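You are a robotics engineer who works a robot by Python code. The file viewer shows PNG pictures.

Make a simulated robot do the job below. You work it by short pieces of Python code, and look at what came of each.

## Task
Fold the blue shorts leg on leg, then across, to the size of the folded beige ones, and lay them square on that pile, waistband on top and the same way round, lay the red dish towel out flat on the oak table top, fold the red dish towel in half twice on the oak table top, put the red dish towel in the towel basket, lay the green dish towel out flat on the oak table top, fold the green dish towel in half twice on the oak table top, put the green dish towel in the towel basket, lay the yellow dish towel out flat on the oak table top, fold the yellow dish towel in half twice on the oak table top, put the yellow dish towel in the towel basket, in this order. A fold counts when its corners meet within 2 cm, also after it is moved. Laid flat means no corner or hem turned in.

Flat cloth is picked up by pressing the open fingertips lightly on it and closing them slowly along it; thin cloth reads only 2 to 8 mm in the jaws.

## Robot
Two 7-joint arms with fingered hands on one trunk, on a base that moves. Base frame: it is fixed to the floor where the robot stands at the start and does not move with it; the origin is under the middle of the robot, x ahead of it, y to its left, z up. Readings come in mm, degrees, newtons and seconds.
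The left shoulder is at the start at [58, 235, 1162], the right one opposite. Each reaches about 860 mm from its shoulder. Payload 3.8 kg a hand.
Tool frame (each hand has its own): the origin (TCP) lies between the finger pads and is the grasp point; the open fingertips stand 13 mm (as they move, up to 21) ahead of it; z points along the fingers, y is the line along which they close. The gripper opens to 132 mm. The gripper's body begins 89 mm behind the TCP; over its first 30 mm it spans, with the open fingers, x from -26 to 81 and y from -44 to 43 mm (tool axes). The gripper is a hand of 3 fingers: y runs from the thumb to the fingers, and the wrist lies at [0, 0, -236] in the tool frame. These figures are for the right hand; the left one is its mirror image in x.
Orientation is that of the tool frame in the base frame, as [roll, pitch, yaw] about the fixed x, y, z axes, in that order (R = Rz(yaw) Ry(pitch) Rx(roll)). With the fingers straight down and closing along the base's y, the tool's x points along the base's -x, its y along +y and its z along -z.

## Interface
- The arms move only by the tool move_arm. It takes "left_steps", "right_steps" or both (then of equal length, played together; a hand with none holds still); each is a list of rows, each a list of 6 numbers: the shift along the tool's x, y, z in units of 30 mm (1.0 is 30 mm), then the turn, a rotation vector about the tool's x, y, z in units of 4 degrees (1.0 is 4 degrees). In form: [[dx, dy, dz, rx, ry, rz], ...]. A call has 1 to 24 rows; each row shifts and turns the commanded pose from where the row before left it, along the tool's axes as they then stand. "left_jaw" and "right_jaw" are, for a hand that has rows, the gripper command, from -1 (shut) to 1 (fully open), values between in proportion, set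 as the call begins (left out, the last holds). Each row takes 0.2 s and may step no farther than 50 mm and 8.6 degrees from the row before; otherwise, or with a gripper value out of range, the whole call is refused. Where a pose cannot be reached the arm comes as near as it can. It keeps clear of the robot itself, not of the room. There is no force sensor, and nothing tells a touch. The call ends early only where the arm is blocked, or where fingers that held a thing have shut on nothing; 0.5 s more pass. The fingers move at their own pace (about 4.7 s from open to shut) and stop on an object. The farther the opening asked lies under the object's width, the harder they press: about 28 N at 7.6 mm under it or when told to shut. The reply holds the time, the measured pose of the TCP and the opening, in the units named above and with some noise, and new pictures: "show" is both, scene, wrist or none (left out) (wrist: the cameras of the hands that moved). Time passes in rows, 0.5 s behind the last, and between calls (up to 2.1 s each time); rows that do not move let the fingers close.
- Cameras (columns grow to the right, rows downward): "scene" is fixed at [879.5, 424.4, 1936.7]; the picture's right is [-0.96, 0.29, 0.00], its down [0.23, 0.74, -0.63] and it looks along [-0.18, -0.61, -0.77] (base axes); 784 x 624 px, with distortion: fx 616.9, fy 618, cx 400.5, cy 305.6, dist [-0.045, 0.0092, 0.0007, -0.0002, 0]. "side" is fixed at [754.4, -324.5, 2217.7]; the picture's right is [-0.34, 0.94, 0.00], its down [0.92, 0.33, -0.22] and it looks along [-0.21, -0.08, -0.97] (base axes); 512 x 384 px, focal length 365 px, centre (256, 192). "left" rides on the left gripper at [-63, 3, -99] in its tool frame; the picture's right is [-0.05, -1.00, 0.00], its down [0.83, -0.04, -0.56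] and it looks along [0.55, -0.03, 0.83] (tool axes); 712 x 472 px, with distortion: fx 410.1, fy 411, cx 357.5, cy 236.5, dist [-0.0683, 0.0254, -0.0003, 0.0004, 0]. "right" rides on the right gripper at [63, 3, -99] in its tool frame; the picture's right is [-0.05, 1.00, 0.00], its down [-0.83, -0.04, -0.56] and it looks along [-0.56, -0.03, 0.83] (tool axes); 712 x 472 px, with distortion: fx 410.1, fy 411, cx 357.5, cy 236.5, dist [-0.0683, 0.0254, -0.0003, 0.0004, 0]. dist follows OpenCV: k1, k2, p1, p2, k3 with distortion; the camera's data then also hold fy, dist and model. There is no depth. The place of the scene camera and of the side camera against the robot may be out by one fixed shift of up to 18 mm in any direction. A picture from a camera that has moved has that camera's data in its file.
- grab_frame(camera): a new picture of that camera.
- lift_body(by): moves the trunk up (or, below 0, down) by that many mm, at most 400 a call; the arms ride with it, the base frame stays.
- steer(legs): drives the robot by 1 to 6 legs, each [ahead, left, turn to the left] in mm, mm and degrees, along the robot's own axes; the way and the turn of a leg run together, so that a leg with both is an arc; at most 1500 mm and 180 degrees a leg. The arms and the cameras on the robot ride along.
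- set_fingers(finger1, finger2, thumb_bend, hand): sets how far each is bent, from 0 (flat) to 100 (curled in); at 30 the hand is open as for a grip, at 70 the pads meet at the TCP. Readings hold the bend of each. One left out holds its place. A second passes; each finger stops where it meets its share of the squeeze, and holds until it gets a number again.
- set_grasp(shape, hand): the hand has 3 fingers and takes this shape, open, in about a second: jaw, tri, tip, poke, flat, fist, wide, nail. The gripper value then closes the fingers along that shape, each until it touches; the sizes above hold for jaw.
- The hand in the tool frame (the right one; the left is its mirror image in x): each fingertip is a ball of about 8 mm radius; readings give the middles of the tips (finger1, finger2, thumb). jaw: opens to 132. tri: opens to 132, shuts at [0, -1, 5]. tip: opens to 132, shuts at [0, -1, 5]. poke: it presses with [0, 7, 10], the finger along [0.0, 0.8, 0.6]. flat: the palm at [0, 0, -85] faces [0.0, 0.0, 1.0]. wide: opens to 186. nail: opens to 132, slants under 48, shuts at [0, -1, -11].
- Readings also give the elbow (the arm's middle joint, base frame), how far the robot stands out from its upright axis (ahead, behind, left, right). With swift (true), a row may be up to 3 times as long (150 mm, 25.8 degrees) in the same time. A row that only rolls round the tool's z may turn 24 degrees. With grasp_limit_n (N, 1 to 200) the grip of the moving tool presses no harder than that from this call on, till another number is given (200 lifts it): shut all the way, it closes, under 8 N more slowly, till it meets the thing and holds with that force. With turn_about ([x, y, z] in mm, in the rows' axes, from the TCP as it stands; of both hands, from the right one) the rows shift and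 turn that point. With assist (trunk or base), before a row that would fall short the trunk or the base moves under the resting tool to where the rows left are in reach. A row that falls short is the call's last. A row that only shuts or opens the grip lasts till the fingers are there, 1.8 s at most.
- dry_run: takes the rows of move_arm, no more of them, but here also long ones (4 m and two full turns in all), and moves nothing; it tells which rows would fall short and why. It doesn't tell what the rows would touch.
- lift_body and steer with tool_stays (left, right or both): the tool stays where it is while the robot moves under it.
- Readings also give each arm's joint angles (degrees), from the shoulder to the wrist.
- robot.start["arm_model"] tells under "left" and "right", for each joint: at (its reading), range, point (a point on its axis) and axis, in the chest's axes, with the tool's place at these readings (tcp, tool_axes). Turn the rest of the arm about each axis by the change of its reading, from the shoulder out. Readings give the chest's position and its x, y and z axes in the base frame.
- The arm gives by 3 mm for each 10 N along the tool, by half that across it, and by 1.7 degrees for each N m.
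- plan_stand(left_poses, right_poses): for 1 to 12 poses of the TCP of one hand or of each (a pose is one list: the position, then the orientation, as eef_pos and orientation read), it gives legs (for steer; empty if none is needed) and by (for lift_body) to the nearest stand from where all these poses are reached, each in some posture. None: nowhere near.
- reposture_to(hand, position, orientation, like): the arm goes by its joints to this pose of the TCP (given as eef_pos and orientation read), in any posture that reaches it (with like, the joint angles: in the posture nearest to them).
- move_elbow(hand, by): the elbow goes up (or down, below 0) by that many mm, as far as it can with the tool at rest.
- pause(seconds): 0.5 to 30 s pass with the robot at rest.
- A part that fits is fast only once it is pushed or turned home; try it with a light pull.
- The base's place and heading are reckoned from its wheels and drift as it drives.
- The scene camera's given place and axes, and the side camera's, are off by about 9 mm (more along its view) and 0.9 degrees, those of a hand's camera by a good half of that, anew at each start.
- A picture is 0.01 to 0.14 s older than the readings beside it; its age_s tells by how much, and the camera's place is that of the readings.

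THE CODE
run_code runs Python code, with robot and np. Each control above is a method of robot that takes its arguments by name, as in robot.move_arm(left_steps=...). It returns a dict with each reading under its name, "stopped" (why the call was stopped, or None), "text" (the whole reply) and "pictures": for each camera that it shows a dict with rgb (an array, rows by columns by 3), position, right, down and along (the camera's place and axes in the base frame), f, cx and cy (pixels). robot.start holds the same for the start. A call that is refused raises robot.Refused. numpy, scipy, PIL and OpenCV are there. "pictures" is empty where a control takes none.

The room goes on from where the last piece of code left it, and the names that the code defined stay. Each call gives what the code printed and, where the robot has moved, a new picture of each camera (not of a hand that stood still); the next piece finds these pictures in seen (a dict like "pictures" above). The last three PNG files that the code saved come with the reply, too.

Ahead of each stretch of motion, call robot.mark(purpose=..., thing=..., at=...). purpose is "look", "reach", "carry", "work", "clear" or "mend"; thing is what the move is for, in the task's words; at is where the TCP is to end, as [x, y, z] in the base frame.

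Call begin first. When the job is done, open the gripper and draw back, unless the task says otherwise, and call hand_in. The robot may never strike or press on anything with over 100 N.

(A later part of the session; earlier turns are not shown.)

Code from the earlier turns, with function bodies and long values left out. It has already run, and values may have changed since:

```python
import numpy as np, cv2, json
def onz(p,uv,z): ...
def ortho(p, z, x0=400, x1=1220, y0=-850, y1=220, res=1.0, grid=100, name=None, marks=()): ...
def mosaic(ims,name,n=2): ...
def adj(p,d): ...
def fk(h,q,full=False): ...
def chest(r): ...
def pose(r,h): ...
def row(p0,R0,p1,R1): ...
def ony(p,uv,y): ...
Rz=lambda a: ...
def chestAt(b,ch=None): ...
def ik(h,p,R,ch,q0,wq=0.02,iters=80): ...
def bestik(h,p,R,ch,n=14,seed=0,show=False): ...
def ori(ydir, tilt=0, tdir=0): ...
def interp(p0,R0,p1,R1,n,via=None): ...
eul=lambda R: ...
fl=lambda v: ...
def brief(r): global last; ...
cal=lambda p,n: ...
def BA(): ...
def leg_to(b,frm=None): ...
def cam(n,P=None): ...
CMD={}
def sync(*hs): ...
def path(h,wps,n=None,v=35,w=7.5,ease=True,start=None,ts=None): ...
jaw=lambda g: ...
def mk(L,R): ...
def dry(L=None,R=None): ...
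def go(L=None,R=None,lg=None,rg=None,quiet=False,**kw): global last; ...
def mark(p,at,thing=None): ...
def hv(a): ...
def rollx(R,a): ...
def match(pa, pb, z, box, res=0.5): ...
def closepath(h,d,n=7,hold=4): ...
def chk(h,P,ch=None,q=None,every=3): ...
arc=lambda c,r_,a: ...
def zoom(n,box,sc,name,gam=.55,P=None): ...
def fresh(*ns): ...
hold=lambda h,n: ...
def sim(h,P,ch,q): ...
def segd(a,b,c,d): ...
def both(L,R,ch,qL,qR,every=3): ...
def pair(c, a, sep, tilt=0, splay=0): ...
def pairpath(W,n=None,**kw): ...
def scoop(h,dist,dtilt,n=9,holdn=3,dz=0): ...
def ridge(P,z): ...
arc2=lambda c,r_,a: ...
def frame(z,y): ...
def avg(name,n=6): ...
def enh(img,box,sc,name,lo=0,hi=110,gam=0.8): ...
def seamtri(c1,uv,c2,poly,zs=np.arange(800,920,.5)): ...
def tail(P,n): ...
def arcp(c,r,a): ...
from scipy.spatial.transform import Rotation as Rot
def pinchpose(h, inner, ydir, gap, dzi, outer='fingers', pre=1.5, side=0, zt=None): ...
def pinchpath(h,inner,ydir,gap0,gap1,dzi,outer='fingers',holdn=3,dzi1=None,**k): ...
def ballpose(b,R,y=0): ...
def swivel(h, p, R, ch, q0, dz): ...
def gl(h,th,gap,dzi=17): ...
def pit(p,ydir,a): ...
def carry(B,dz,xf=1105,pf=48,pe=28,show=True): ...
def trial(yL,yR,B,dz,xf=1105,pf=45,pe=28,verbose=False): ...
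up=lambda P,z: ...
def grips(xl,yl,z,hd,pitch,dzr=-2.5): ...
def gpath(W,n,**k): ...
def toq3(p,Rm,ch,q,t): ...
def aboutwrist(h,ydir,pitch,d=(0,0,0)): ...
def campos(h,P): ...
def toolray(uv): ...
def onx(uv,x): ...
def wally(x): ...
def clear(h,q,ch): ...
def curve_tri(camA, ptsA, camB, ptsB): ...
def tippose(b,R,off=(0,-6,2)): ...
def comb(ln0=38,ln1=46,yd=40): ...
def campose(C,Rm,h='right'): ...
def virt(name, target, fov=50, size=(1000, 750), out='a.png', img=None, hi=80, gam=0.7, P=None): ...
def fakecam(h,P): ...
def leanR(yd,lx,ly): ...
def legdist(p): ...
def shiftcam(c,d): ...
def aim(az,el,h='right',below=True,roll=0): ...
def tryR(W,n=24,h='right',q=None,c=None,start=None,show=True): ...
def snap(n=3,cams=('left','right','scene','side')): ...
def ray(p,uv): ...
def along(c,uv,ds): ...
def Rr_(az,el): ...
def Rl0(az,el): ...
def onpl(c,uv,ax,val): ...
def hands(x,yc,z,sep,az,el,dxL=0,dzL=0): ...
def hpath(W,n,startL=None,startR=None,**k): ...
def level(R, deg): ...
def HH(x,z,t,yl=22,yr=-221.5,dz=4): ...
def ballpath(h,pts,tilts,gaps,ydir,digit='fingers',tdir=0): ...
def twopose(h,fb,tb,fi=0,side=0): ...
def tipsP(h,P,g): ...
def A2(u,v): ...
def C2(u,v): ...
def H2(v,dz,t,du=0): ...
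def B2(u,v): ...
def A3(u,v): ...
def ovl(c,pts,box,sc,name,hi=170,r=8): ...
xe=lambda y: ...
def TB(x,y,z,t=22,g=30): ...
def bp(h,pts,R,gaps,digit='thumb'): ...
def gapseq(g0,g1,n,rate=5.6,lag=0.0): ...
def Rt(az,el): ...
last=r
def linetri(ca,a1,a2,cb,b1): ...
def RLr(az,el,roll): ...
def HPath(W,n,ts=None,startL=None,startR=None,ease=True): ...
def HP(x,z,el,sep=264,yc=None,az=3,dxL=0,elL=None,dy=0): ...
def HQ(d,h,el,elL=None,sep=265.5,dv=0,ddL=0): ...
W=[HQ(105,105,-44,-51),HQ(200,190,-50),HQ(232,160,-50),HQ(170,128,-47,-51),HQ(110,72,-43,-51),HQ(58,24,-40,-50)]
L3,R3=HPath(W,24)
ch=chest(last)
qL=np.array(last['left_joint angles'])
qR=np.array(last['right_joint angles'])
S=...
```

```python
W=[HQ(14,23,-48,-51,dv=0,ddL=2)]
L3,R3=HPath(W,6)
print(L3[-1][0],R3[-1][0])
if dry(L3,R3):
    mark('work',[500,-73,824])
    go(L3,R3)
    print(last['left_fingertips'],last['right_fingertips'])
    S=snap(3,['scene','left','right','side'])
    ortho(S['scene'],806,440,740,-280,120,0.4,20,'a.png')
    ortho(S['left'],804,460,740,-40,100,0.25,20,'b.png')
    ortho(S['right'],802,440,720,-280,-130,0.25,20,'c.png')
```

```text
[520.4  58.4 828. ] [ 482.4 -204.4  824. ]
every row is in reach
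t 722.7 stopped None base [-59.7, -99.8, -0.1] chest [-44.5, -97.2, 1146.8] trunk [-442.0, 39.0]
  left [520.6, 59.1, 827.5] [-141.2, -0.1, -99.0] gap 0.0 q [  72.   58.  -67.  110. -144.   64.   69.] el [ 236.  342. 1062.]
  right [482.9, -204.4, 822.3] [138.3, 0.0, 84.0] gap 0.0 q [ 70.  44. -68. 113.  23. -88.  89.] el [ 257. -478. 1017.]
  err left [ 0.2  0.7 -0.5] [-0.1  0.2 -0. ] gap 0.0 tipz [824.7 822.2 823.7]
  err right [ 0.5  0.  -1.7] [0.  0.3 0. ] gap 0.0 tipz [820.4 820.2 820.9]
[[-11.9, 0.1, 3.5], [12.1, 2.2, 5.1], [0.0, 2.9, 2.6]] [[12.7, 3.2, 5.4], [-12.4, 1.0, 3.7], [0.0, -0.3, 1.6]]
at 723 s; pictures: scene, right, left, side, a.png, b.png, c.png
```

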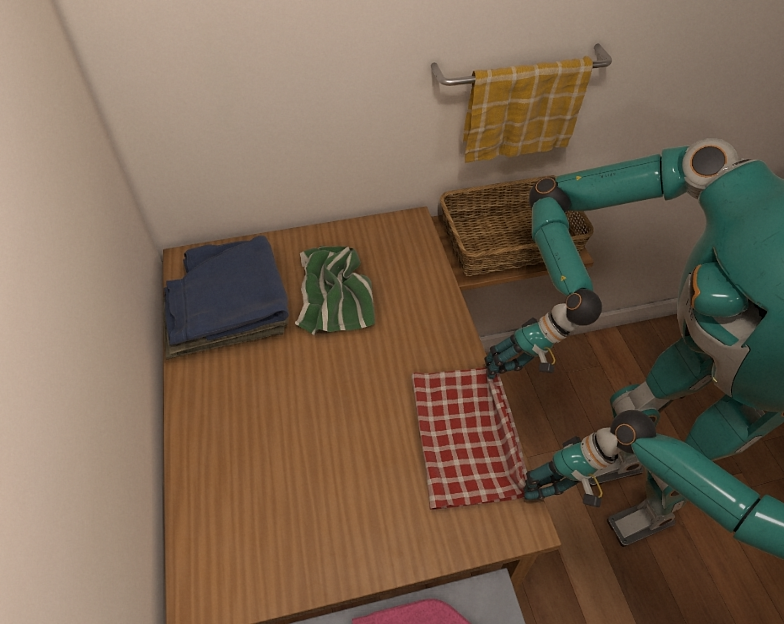

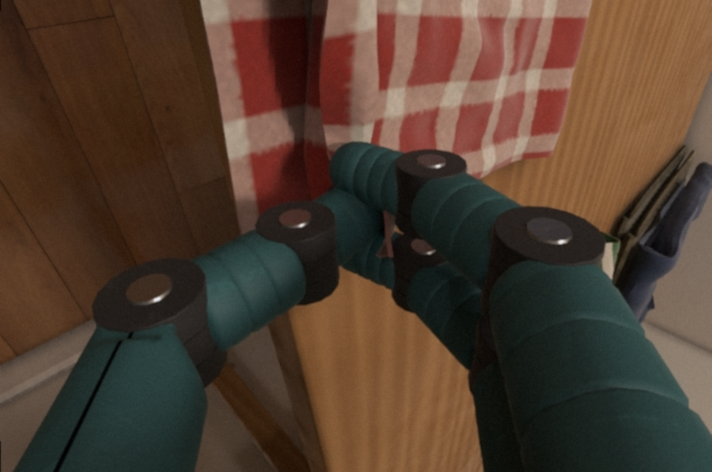

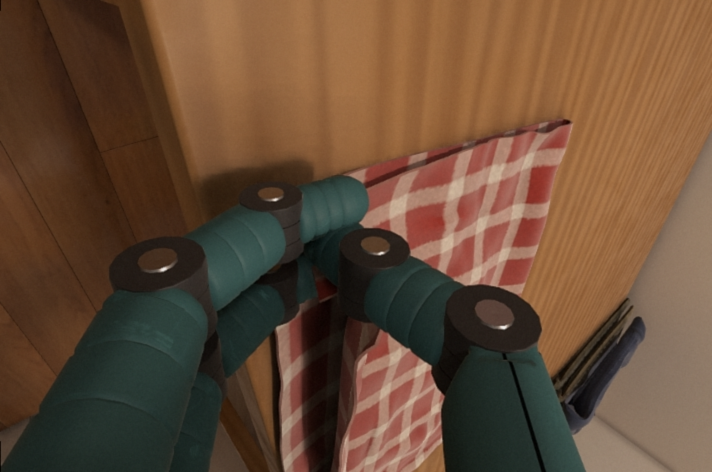

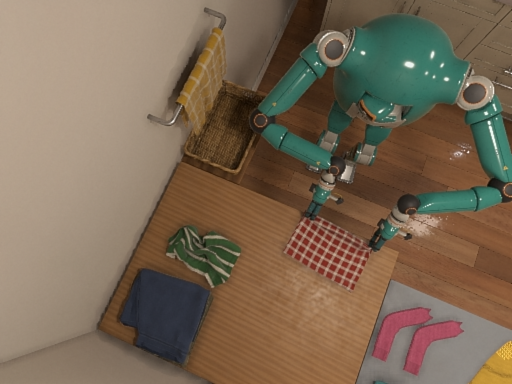

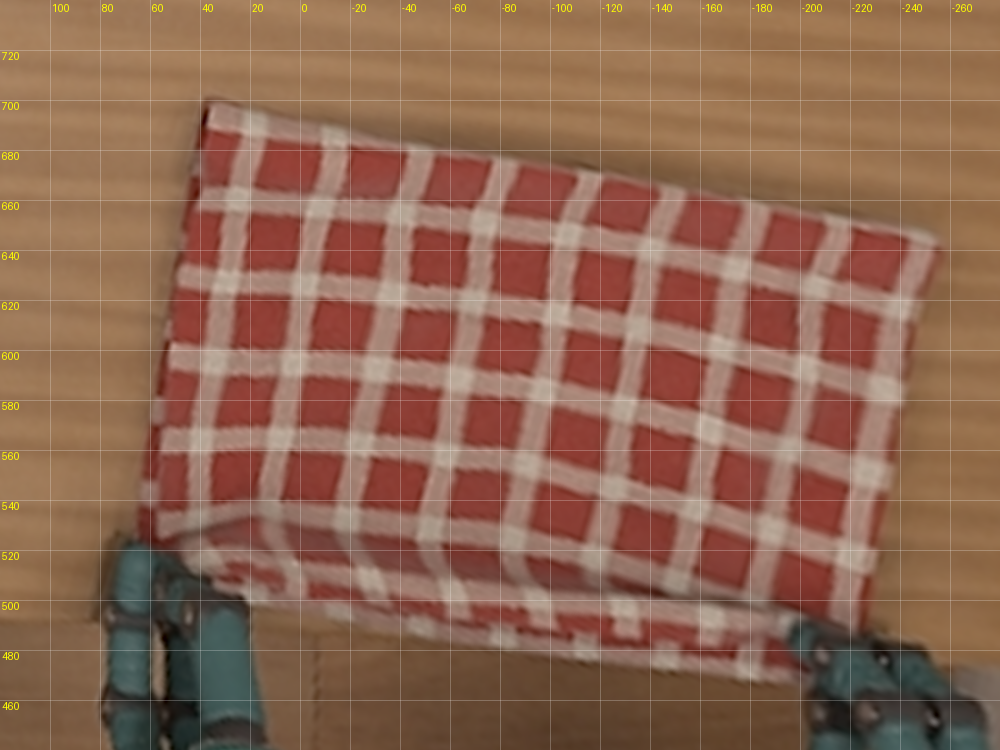

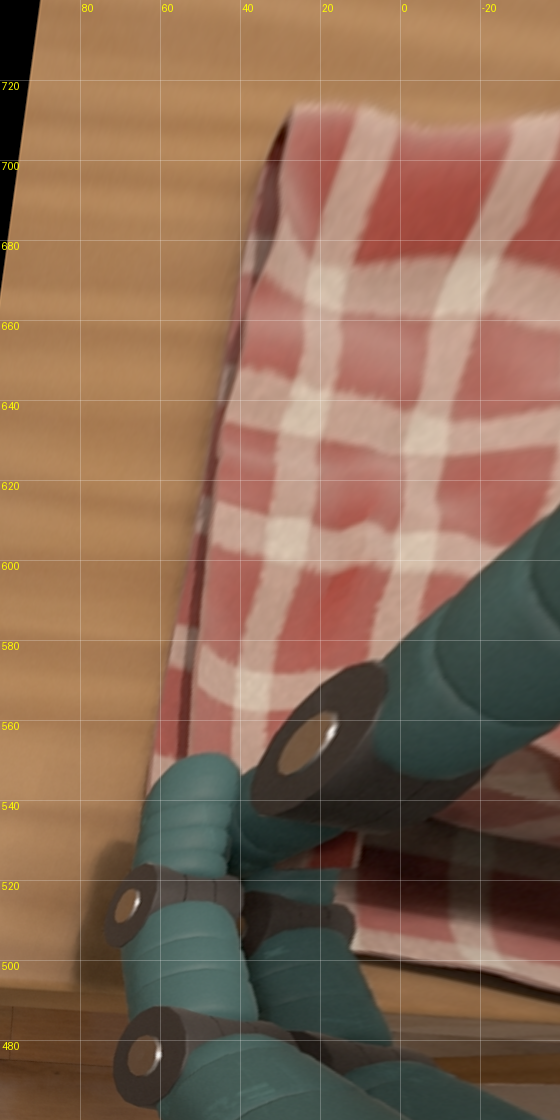

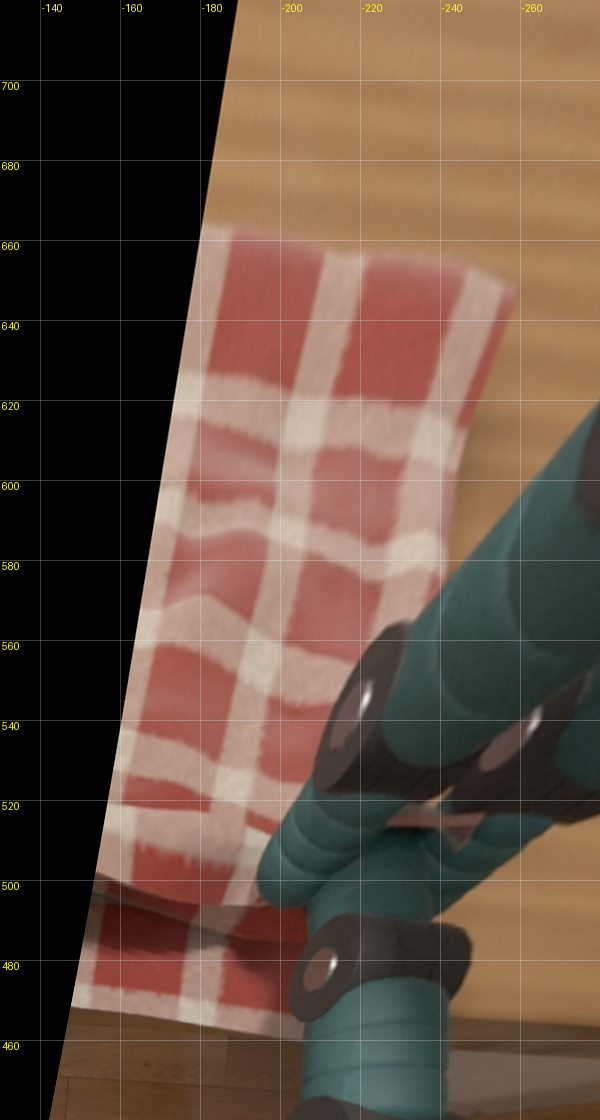

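```python
S=snap(6,['scene','left','right','side'])
enh(S['scene']['rgb'],(460,350,520,410),16,'a.png',0,180,0.8)
enh(S['scene']['rgb'],(490,460,550,515),16,'b.png',0,180,0.8)
enh(S['left']['rgb'],(250,150,460,472),3,'c.png',0,170,0.7)
```

```text
at 723 s; pictures: a.png, b.png, c.png
```

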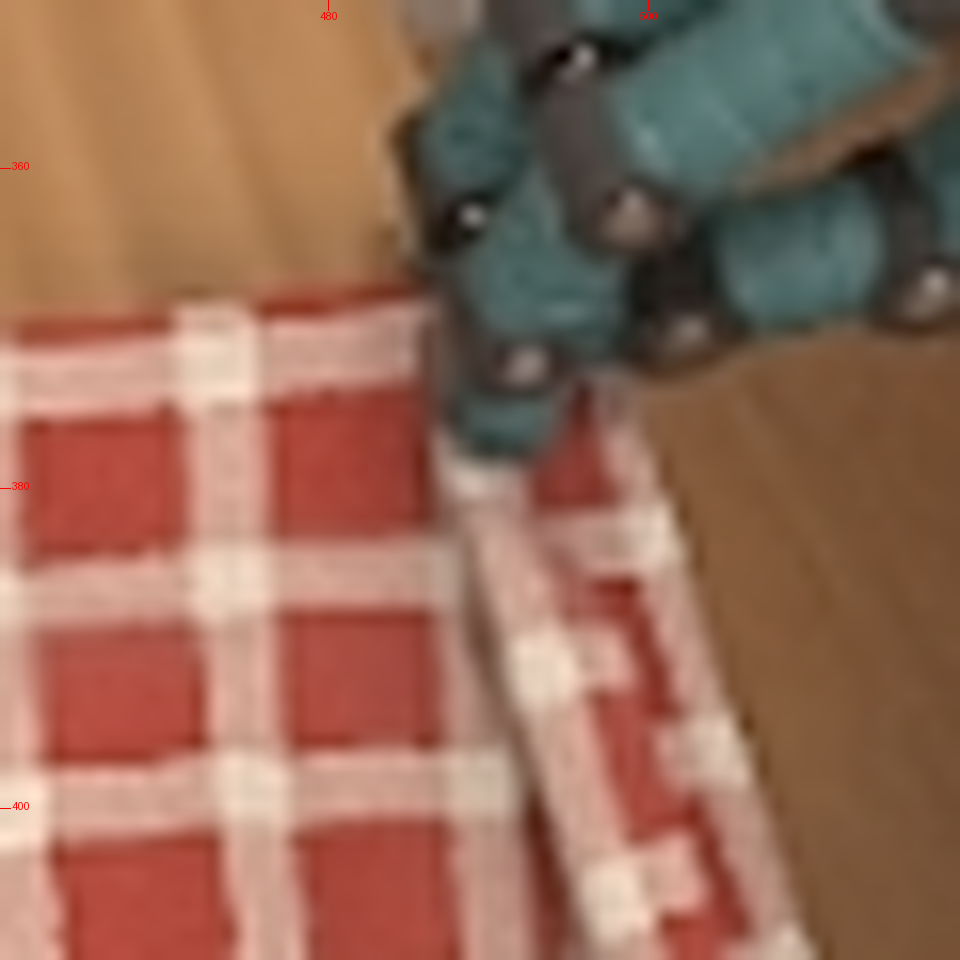

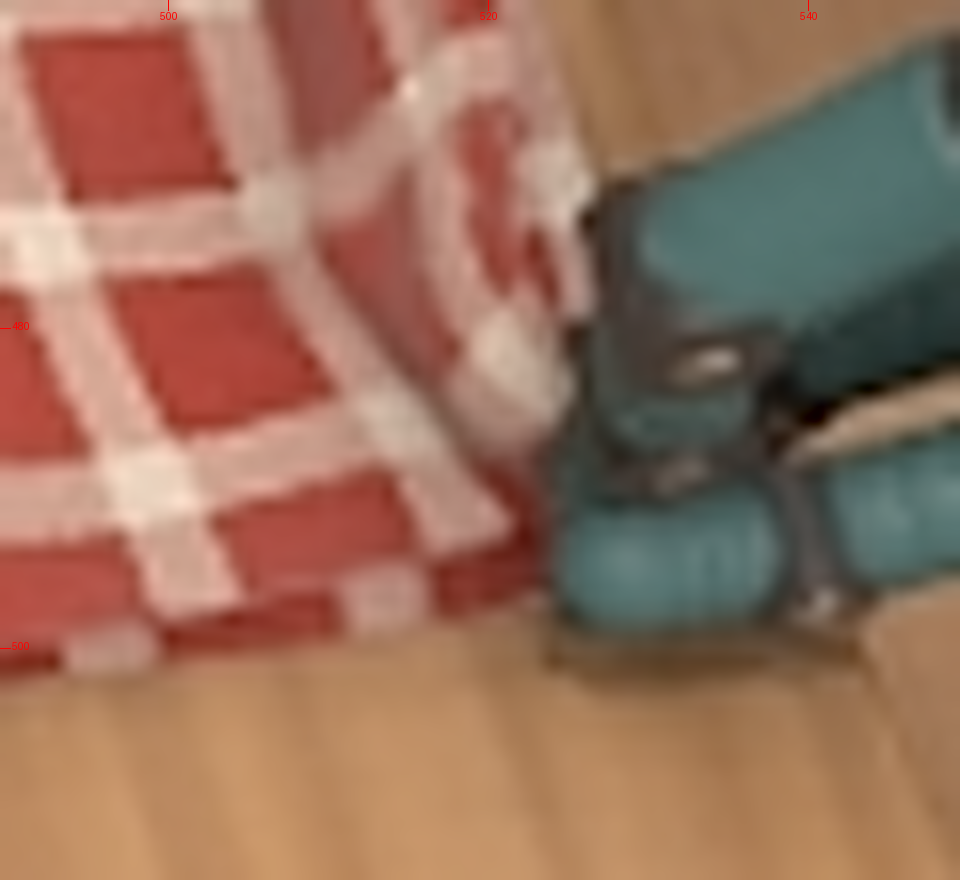

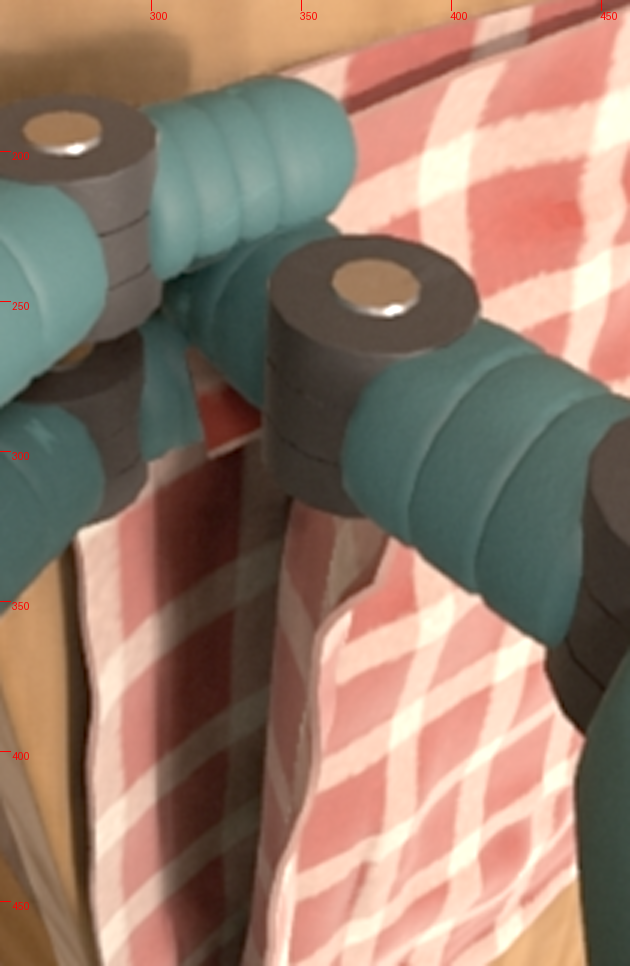

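```python
W=[HQ(105,100,-48,-51),HQ(200,185,-50),HQ(230,160,-50),HQ(170,124,-49,-51),HQ(105,66,-48,-51),HQ(62,28,-48,-51),HQ(41,22,-48,-51,ddL=-1)]
L3,R3=HPath(W,24)
print(L3[-1][0],R3[-1][0])
if dry(L3,R3):
    mark('mend',[527,-76,824])
    go(L3,R3)
    print(last['left_fingertips'],last['right_fingertips'])
    S=snap(3,['scene','left','right','side'])
    ortho(S['scene'],806,440,740,-280,120,0.4,20,'a.png')
    ortho(S['left'],804,460,740,-40,100,0.25,20,'b.png')
    ortho(S['right'],802,440,720,-280,-130,0.25,20,'c.png')
```

```text
[544.1  55.1 827. ] [ 509.1 -208.1  823. ]
every row is in reach
t 728.1 stopped None base [-59.7, -99.8, -0.1] chest [-44.6, -97.4, 1146.9] trunk [-442.0, 39.0]
  left [544.5, 56.0, 827.1] [-141.0, 0.2, -98.9] gap 0.0 q [  74.   56.  -69.  104. -143.   62.   68.] el [ 246.  330. 1065.]
  right [509.9, -208.3, 821.6] [138.4, 0.0, 84.0] gap 0.0 q [ 71.  44. -67. 108.  24. -84.  86.] el [ 260. -475. 1020.]
  err left [0.4 0.9 0.1] [ 0.2 -0.   0.1] gap 0.0 tipz [824.4 821.7 823.3]
  err right [ 0.8 -0.2 -1.4] [0.  0.4 0. ] gap 0.0 tipz [819.7 819.5 820.2]
[[-11.9, 0.1, 3.5], [12.1, 2.2, 5.1], [0.0, 2.9, 2.6]] [[12.7, 3.2, 5.4], [-12.4, 1.0, 3.7], [0.0, -0.3, 1.6]]
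at 728 s; pictures: scene, right, left, side, a.png, b.png, c.png
```

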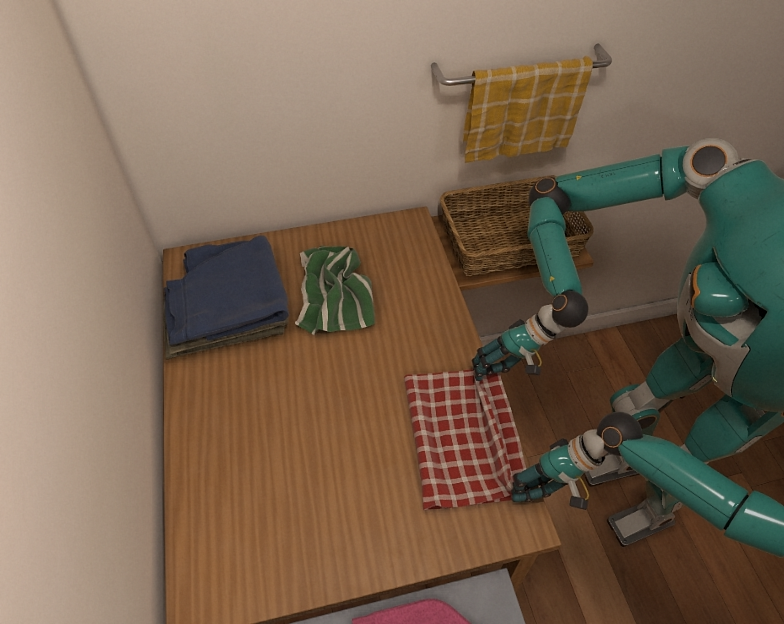

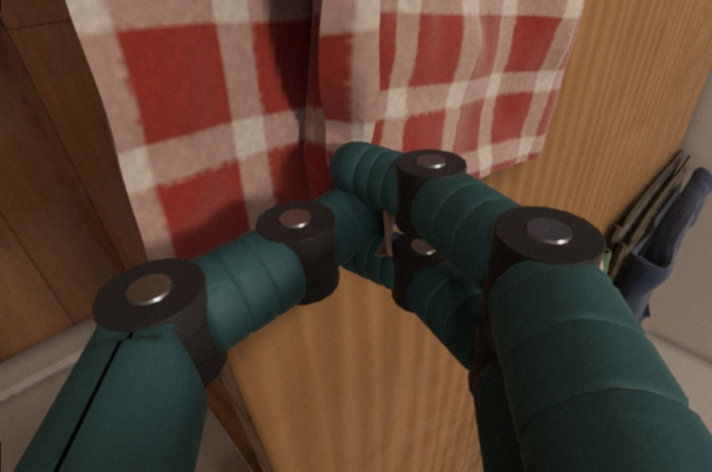

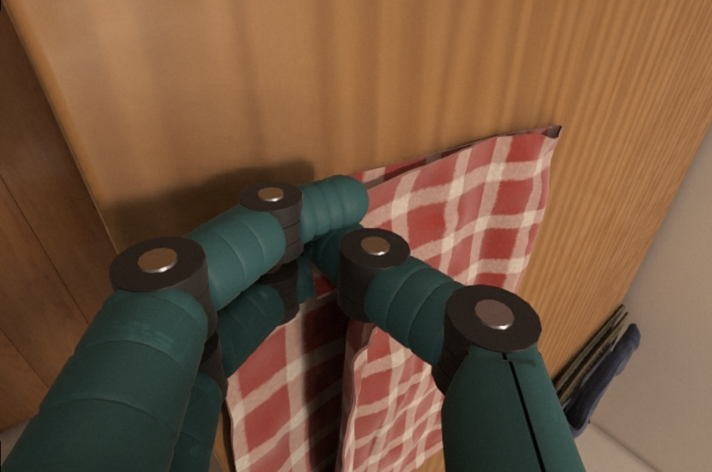

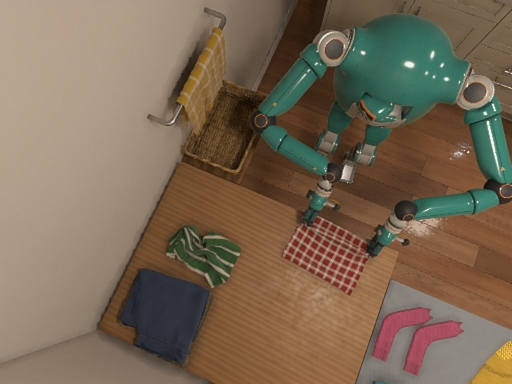

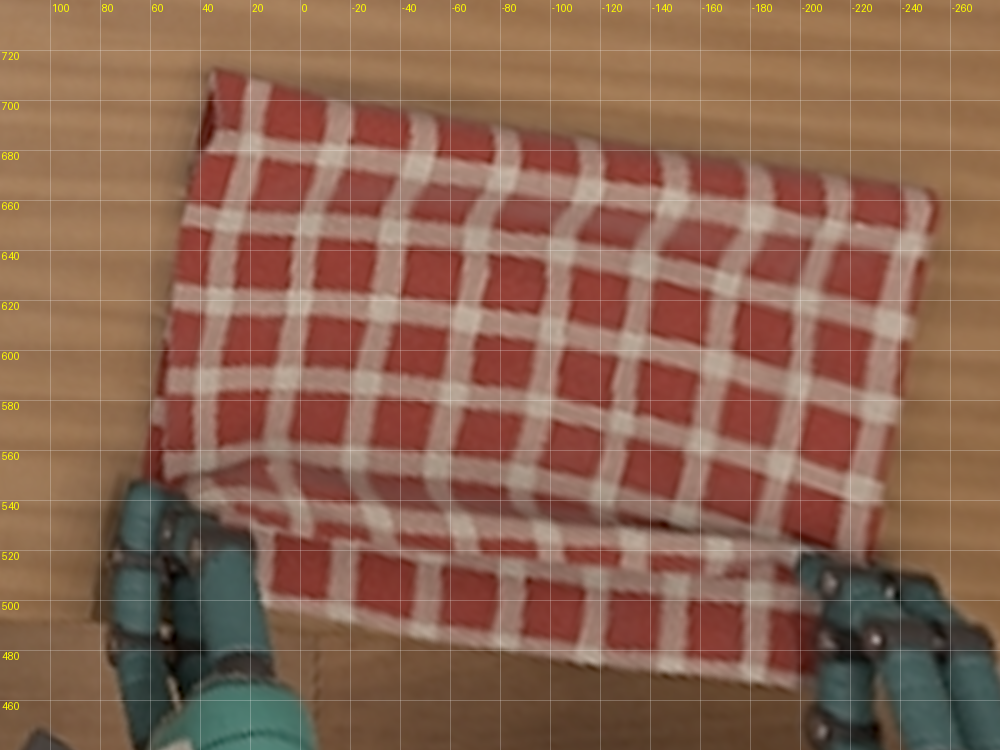

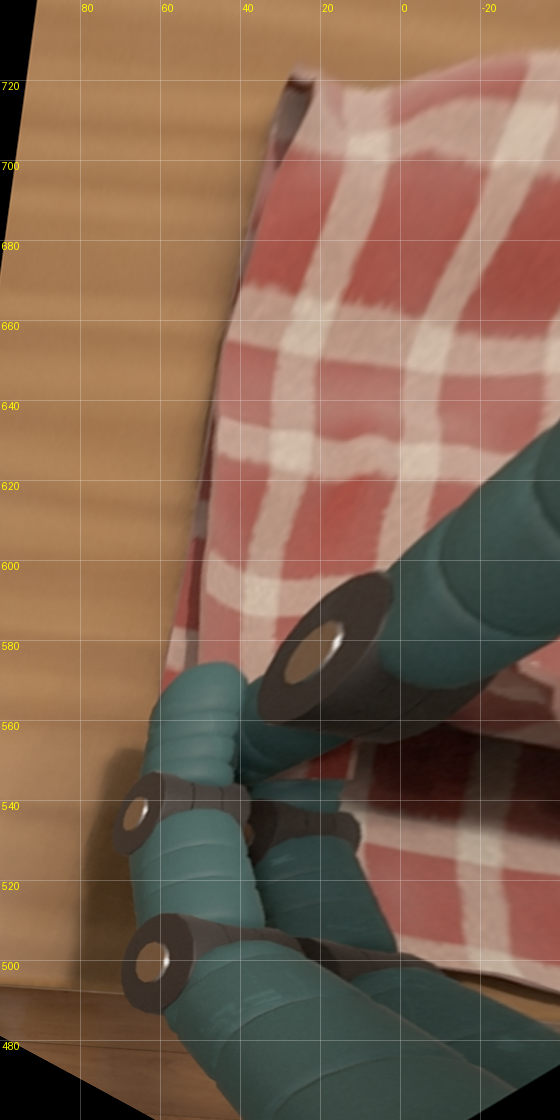

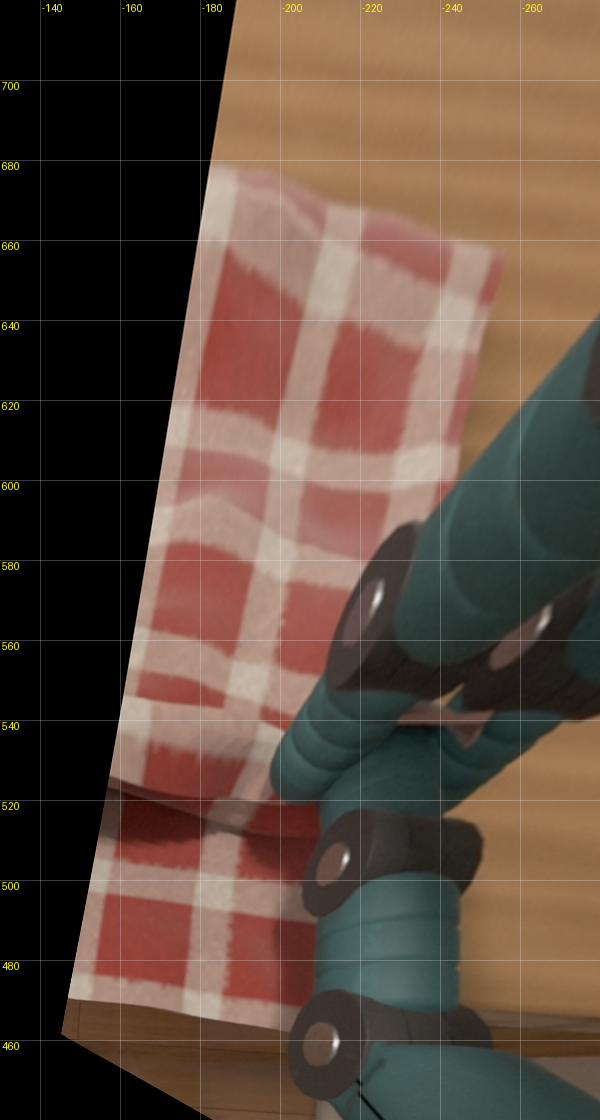

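```python
a=np.radians(-7.8); u=np.array([np.cos(a),np.sin(a),0])
n1,n2=8,7
gg=np.r_[gapseq(-14,26,n1,lag=0.3),[26]*n2]
s1=np.cumsum(np.r_[.3,.6,np.ones(n1-2)]);s1/=s1[-1]
s2=np.cumsum(np.r_[np.ones(n2-1),.5]);s2/=s2[-1]
# right
pR,RR_=CMD['right']; bR=pR+RR_@np.array([0,-(-14/2+8.3),4.6])
elR=np.r_[-48-32*s1,-80-5*s2]
ptsR=[bR+np.array([0,0,813.5-bR[2]])*k-u*8*k for k in s1]; ptsR+= [ptsR[-1]-u*56*k for k in s2]
PR=bp('right',ptsR,[Rt(-6,e) for e in elR],gg)
# left
pL,RL_=CMD['left']; bL=pL+RL_@np.array([0,(-14/2+8.3),4.6])
elL=np.r_[-51-29*s1,-80-4*s2]
azL=np.r_[-9-8*s1,[-17]*n2]
ptsL=[bL+np.array([0,0,816.5-bL[2]])*k-u*8*k for k in s1]; ptsL+=[ptsL[-1]-u*82*k for k in s2]
PL=bp('left',ptsL,[RLr(z_,e,-180) for z_,e in zip(azL,elL)],gg,digit='fingers')
for i in (0,3,7,10,14): print(i,tipsP('left',PL[i],gg[i]).round(0).tolist(),tipsP('right',PR[i],gg[i]).round(0).tolist())
ch=chest(last); qL=np.array(last['left_joint angles']); qR=np.array(last['right_joint angles'])
both(PL,PR,ch,qL,qR,4)
print(dry(PL,PR))
```

```text
0 [[548.0, 67.0, 823.0], [544.0, 43.0, 823.0], [551.0, 54.0, 827.0]] [[517.0, -197.0, 822.0], [514.0, -221.0, 822.0], [510.0, -208.0, 818.0]]
3 [[546.0, 67.0, 820.0], [541.0, 43.0, 820.0], [563.0, 51.0, 831.0]] [[529.0, -198.0, 827.0], [527.0, -222.0, 827.0], [507.0, -208.0, 816.0]]
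7 [[542.0, 67.0, 816.0], [535.0, 44.0, 816.0], [579.0, 43.0, 824.0]] [[546.0, -200.0, 821.0], [543.0, -223.0, 821.0], [503.0, -207.0, 814.0]]
10 [[505.0, 72.0, 816.0], [498.0, 49.0, 816.0], [541.0, 49.0, 823.0]] [[520.0, -196.0, 819.0], [518.0, -220.0, 819.0], [477.0, -204.0, 814.0]]
14 [[461.0, 78.0, 816.0], [454.0, 55.0, 816.0], [498.0, 55.0, 821.0]] [[491.0, -192.0, 817.0], [488.0, -216.0, 817.0], [447.0, -200.0, 814.0]]
0 L 0 [545.  55. 828.] [  75.   55.  -69.  103. -141.   62.   66.] R 0 [ 510. -208.  824.] [ 72.  44. -66. 108.  26. -84.  85.] elR [ 261. -475. 1022.] d 274
4 L 0 [553.  53. 829.] [  83.   52.  -70.   90. -116.   66.   47.] R 0 [ 518. -209.  826.] [ 76.  42. -61.  96.  48. -84.  73.] elR [ 277. -460. 1044.] d 276
8 L 0 [545.  52. 825.] [  87.   46.  -70.   77. -103.   75.   33.] R 0 [ 515. -208.  821.] [ 80.  39. -58.  82.  63. -88.  62.] elR [ 290. -437. 1052.] d 269
12 L 0 [495.  58. 824.] [  85.   51.  -71.   89. -103.   77.   40.] R 0 [ 481. -204.  820.] [ 78.  40. -58.  88.  65. -91.  66.] elR [ 285. -446. 1047.] d 268
14 L 0 [477.  61. 823.] [  84.   53.  -71.   93. -103.   78.   42.] R 0 [ 469. -202.  820.] [ 78.  40. -58.  90.  66. -92.  68.] elR [ 283. -449. 1045.] d 268
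every row is in reach
True
at 728 s; pictures: scene, side
```

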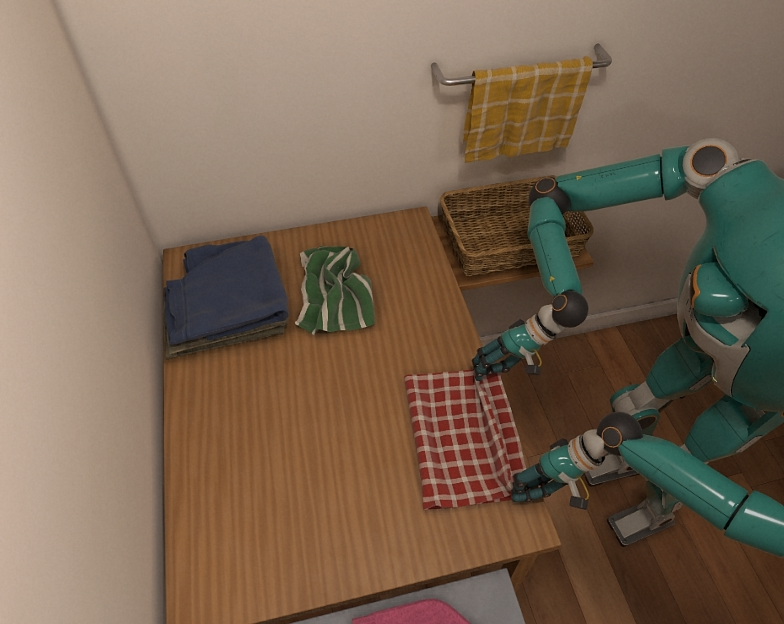

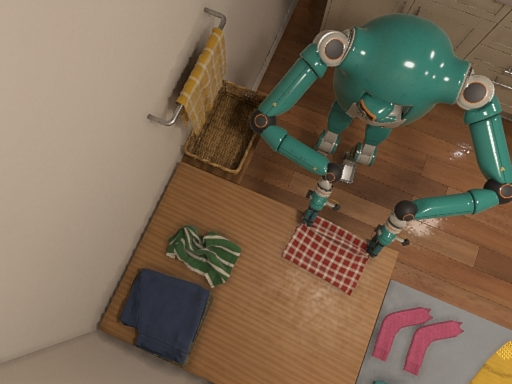

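```python
elR=np.r_[-48-32*s1,-80-9*s2]
ptsR=[bR+np.array([0,0,818-bR[2]])*k-u*12*k for k in s1]; ptsR+= [ptsR[-1]-u*52*k for k in s2]
PR=bp('right',ptsR,[Rt(-6,e) for e in elR],gg)
elL=np.r_[-51-29*s1,-80-8*s2]
ptsL=[bL+np.array([0,0,819.5-bL[2]])*k-u*12*k for k in s1]; ptsL+=[ptsL[-1]-u*78*k for k in s2]
PL=bp('left',ptsL,[RLr(z_,e,-180) for z_,e in zip(azL,elL)],gg,digit='fingers')
mark('clear',[475,-70,822])
go(PL[:8],PR[:8],lg=26,rg=26)
S=snap(3,['scene','left','right','side'])
ortho(S['scene'],806,440,740,-280,120,0.4,20,'a.png')
```

```text
t 730.2 stopped None base [-59.7, -99.8, -0.1] chest [-44.5, -97.4, 1146.8] trunk [-442.0, 39.0]
  left [553.8, 50.9, 827.5] [-170.2, -0.1, -106.9] gap 27.3 q [  87.   45.  -69.   74. -104.   75.   32.] el [ 294.  261. 1096.]
  right [520.0, -208.1, 824.6] [170.1, -0.2, 84.1] gap 26.1 q [ 80.  38. -57.  82.  62. -88.  62.] el [ 289. -435. 1050.]
  err left [ 0.4  0.4 -0.2] [-0.   0.2  0.1] gap 27.3 tipz [818.  818.7 827.7]
  err right [ 0.6  0.7 -1.6] [0.2 0.1 0.1] gap 26.1 tipz [822.9 823.6 817. ]
at 730 s; pictures: scene, right, left, side, a.png
```

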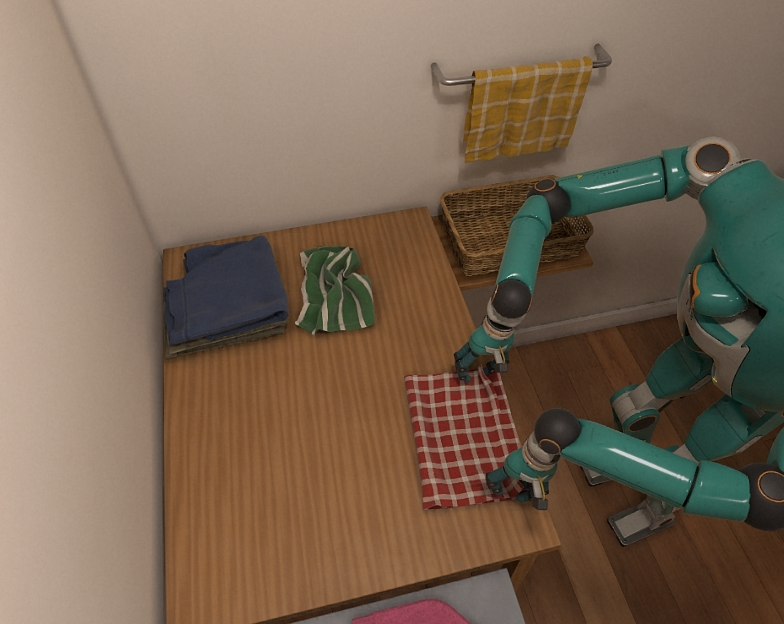

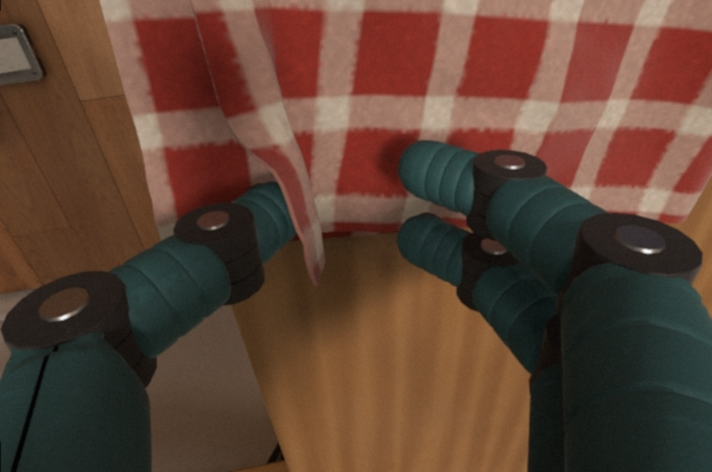

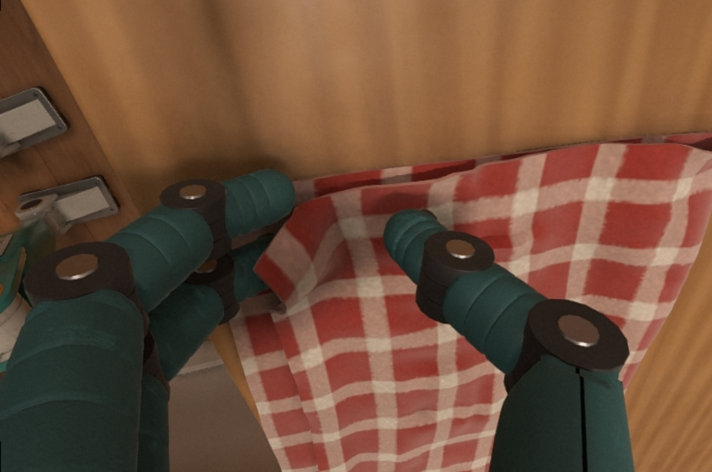

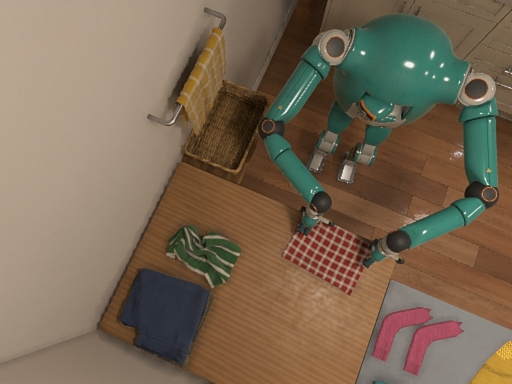

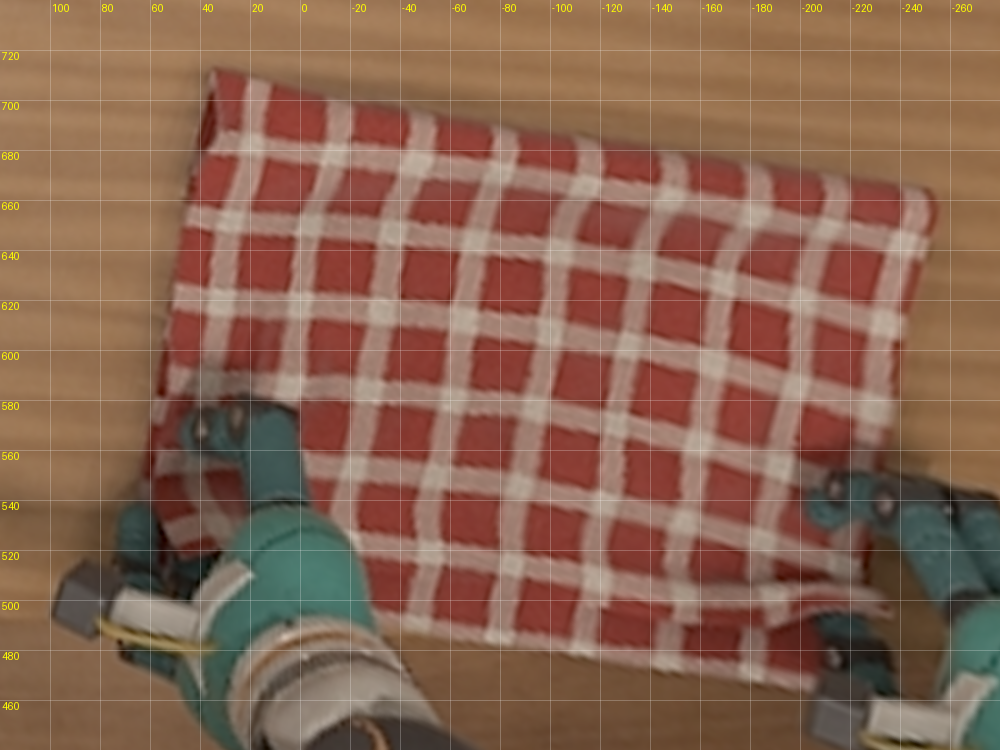

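```python
go(PL[8:],PR[8:])
S=snap(3,['scene','left','right','side'])
ortho(S['scene'],806,420,740,-280,120,0.4,20,'a.png')
```

```text
t 732.0 stopped None base [-59.7, -99.7, -0.1] chest [-44.7, -97.3, 1147.1] trunk [-442.0, 39.0]
  left [477.3, 62.2, 824.0] [-178.1, 0.2, -106.9] gap 27.3 q [  85.   50.  -70.   88. -100.   82.   39.] el [ 280.  292. 1099.]
  right [469.8, -201.3, 821.1] [179.2, 0.1, 84.1] gap 26.1 q [ 78.  38. -57.  85.  70. -94.  64.] el [ 287. -439. 1047.]
  err left [ 0.3  1.4 -0.8] [0.2 0.  0.1] gap 27.3 tipz [817.4 818.  821. ]
  err right [ 0.9  0.5 -1.9] [-0.1  0.2  0.1] gap 26.1 tipz [816.  816.7 816.9]
at 732 s; pictures: scene, right, left, side, a.png
```

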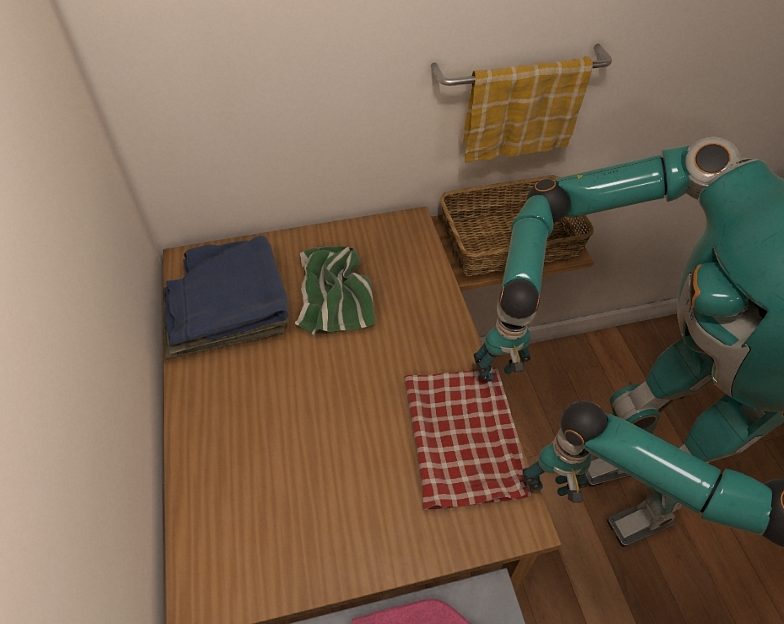

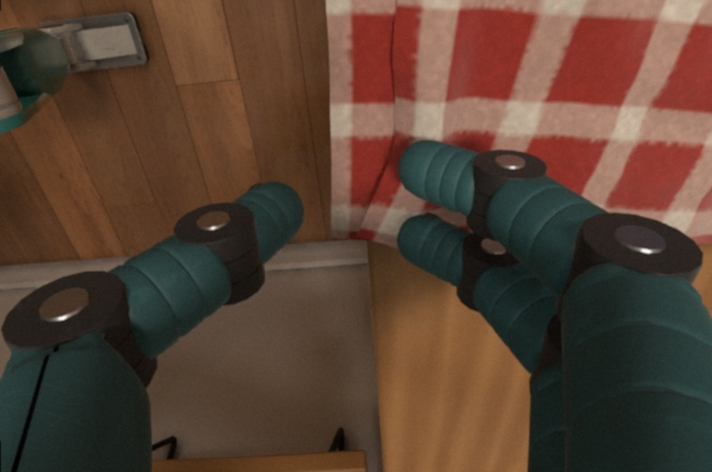

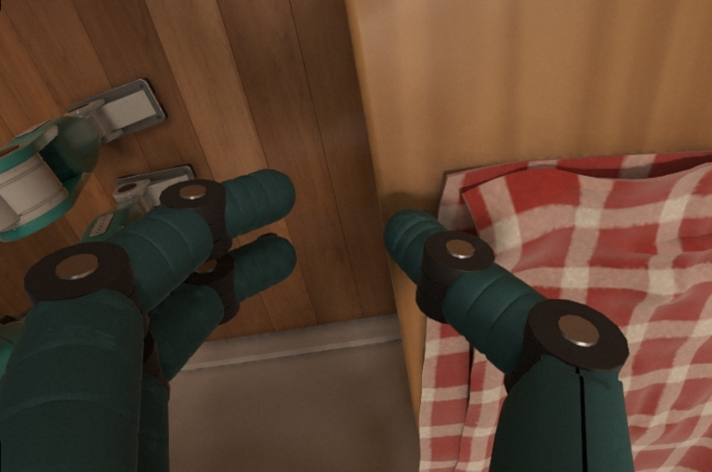

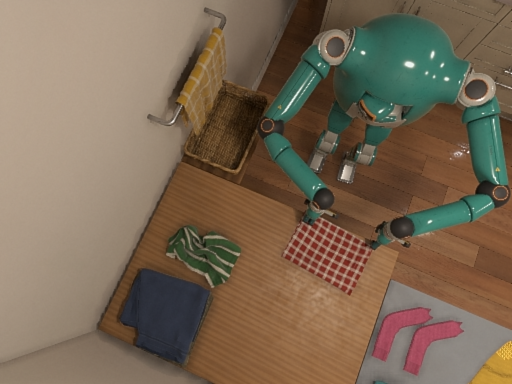

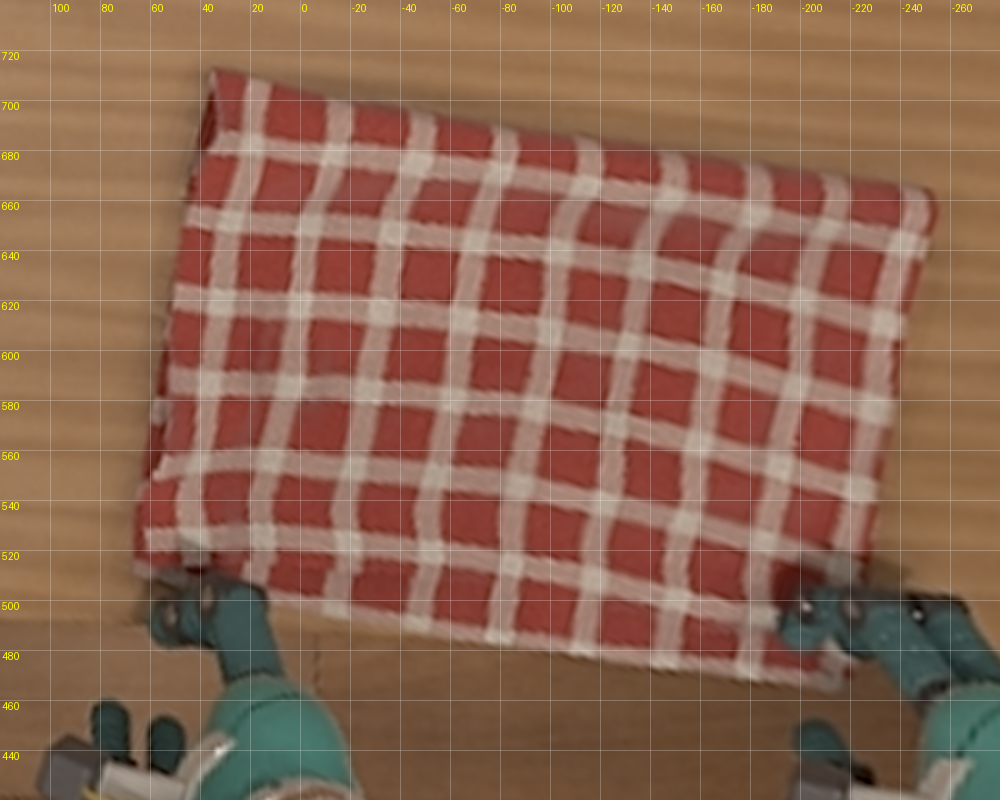

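```python
cR,cL,cS=S['right'],S['left'],S['scene']
print('R bottom',onz(cR,(331,237),799.5),'R top',onz(cR,(361,233),803), 'edge',onz(cR,(367,243),798.2))
print('L bottom',onz(cL,(446,174),804),'L top',onz(cL,(462,190),810))
def flipplan(ang=-11.,near0=(463,-203),far0=(628,-238),span=245,n=16):
    a=np.radians(ang); u=np.array([np.cos(a),np.sin(a),0]); v=np.array([-u[1],u[0],0])
    N=[];F=[]
    for t in np.linspace(0,1,n):
        h=115*(1-abs(2*t-1))+22*t
        N.append((np.array([*near0,800])+v*span*t+u*15*t+[0,0,h],Rt(ang,-22-28*t)@Rz(-180*t)))
        F.append((np.array([*far0,812])+v*span*t+u*5*t+[0,0,h*0.95],RLr(ang,-90,-180)@Rz(180*t)))
    return F,N
F,N=flipplan()
def eul(P): return [list(map(float,np.r_[p,Rot.from_matrix(R).as_euler('xyz',degrees=True)])) for p,R in P]
r=robot.plan_stand(left_poses=eul([F[0],F[5],F[10],F[15]]),right_poses=eul([N[0],N[5],N[10],N[15]]))
print(r['text'])
```

```text
R bottom [ 460.6 -219.5  799.5] R top [ 471.4 -217.1  803. ] edge [ 472.5 -224.7  798.2]
L bottom [514.3  65.9 804. ] L top [517.7  62.2 810. ]
legs: [[150.0, 150.0, 0.0], [0.0, 0.0, -60.0]]
by: 0.0
at 732 s; pictures: scene, side
```

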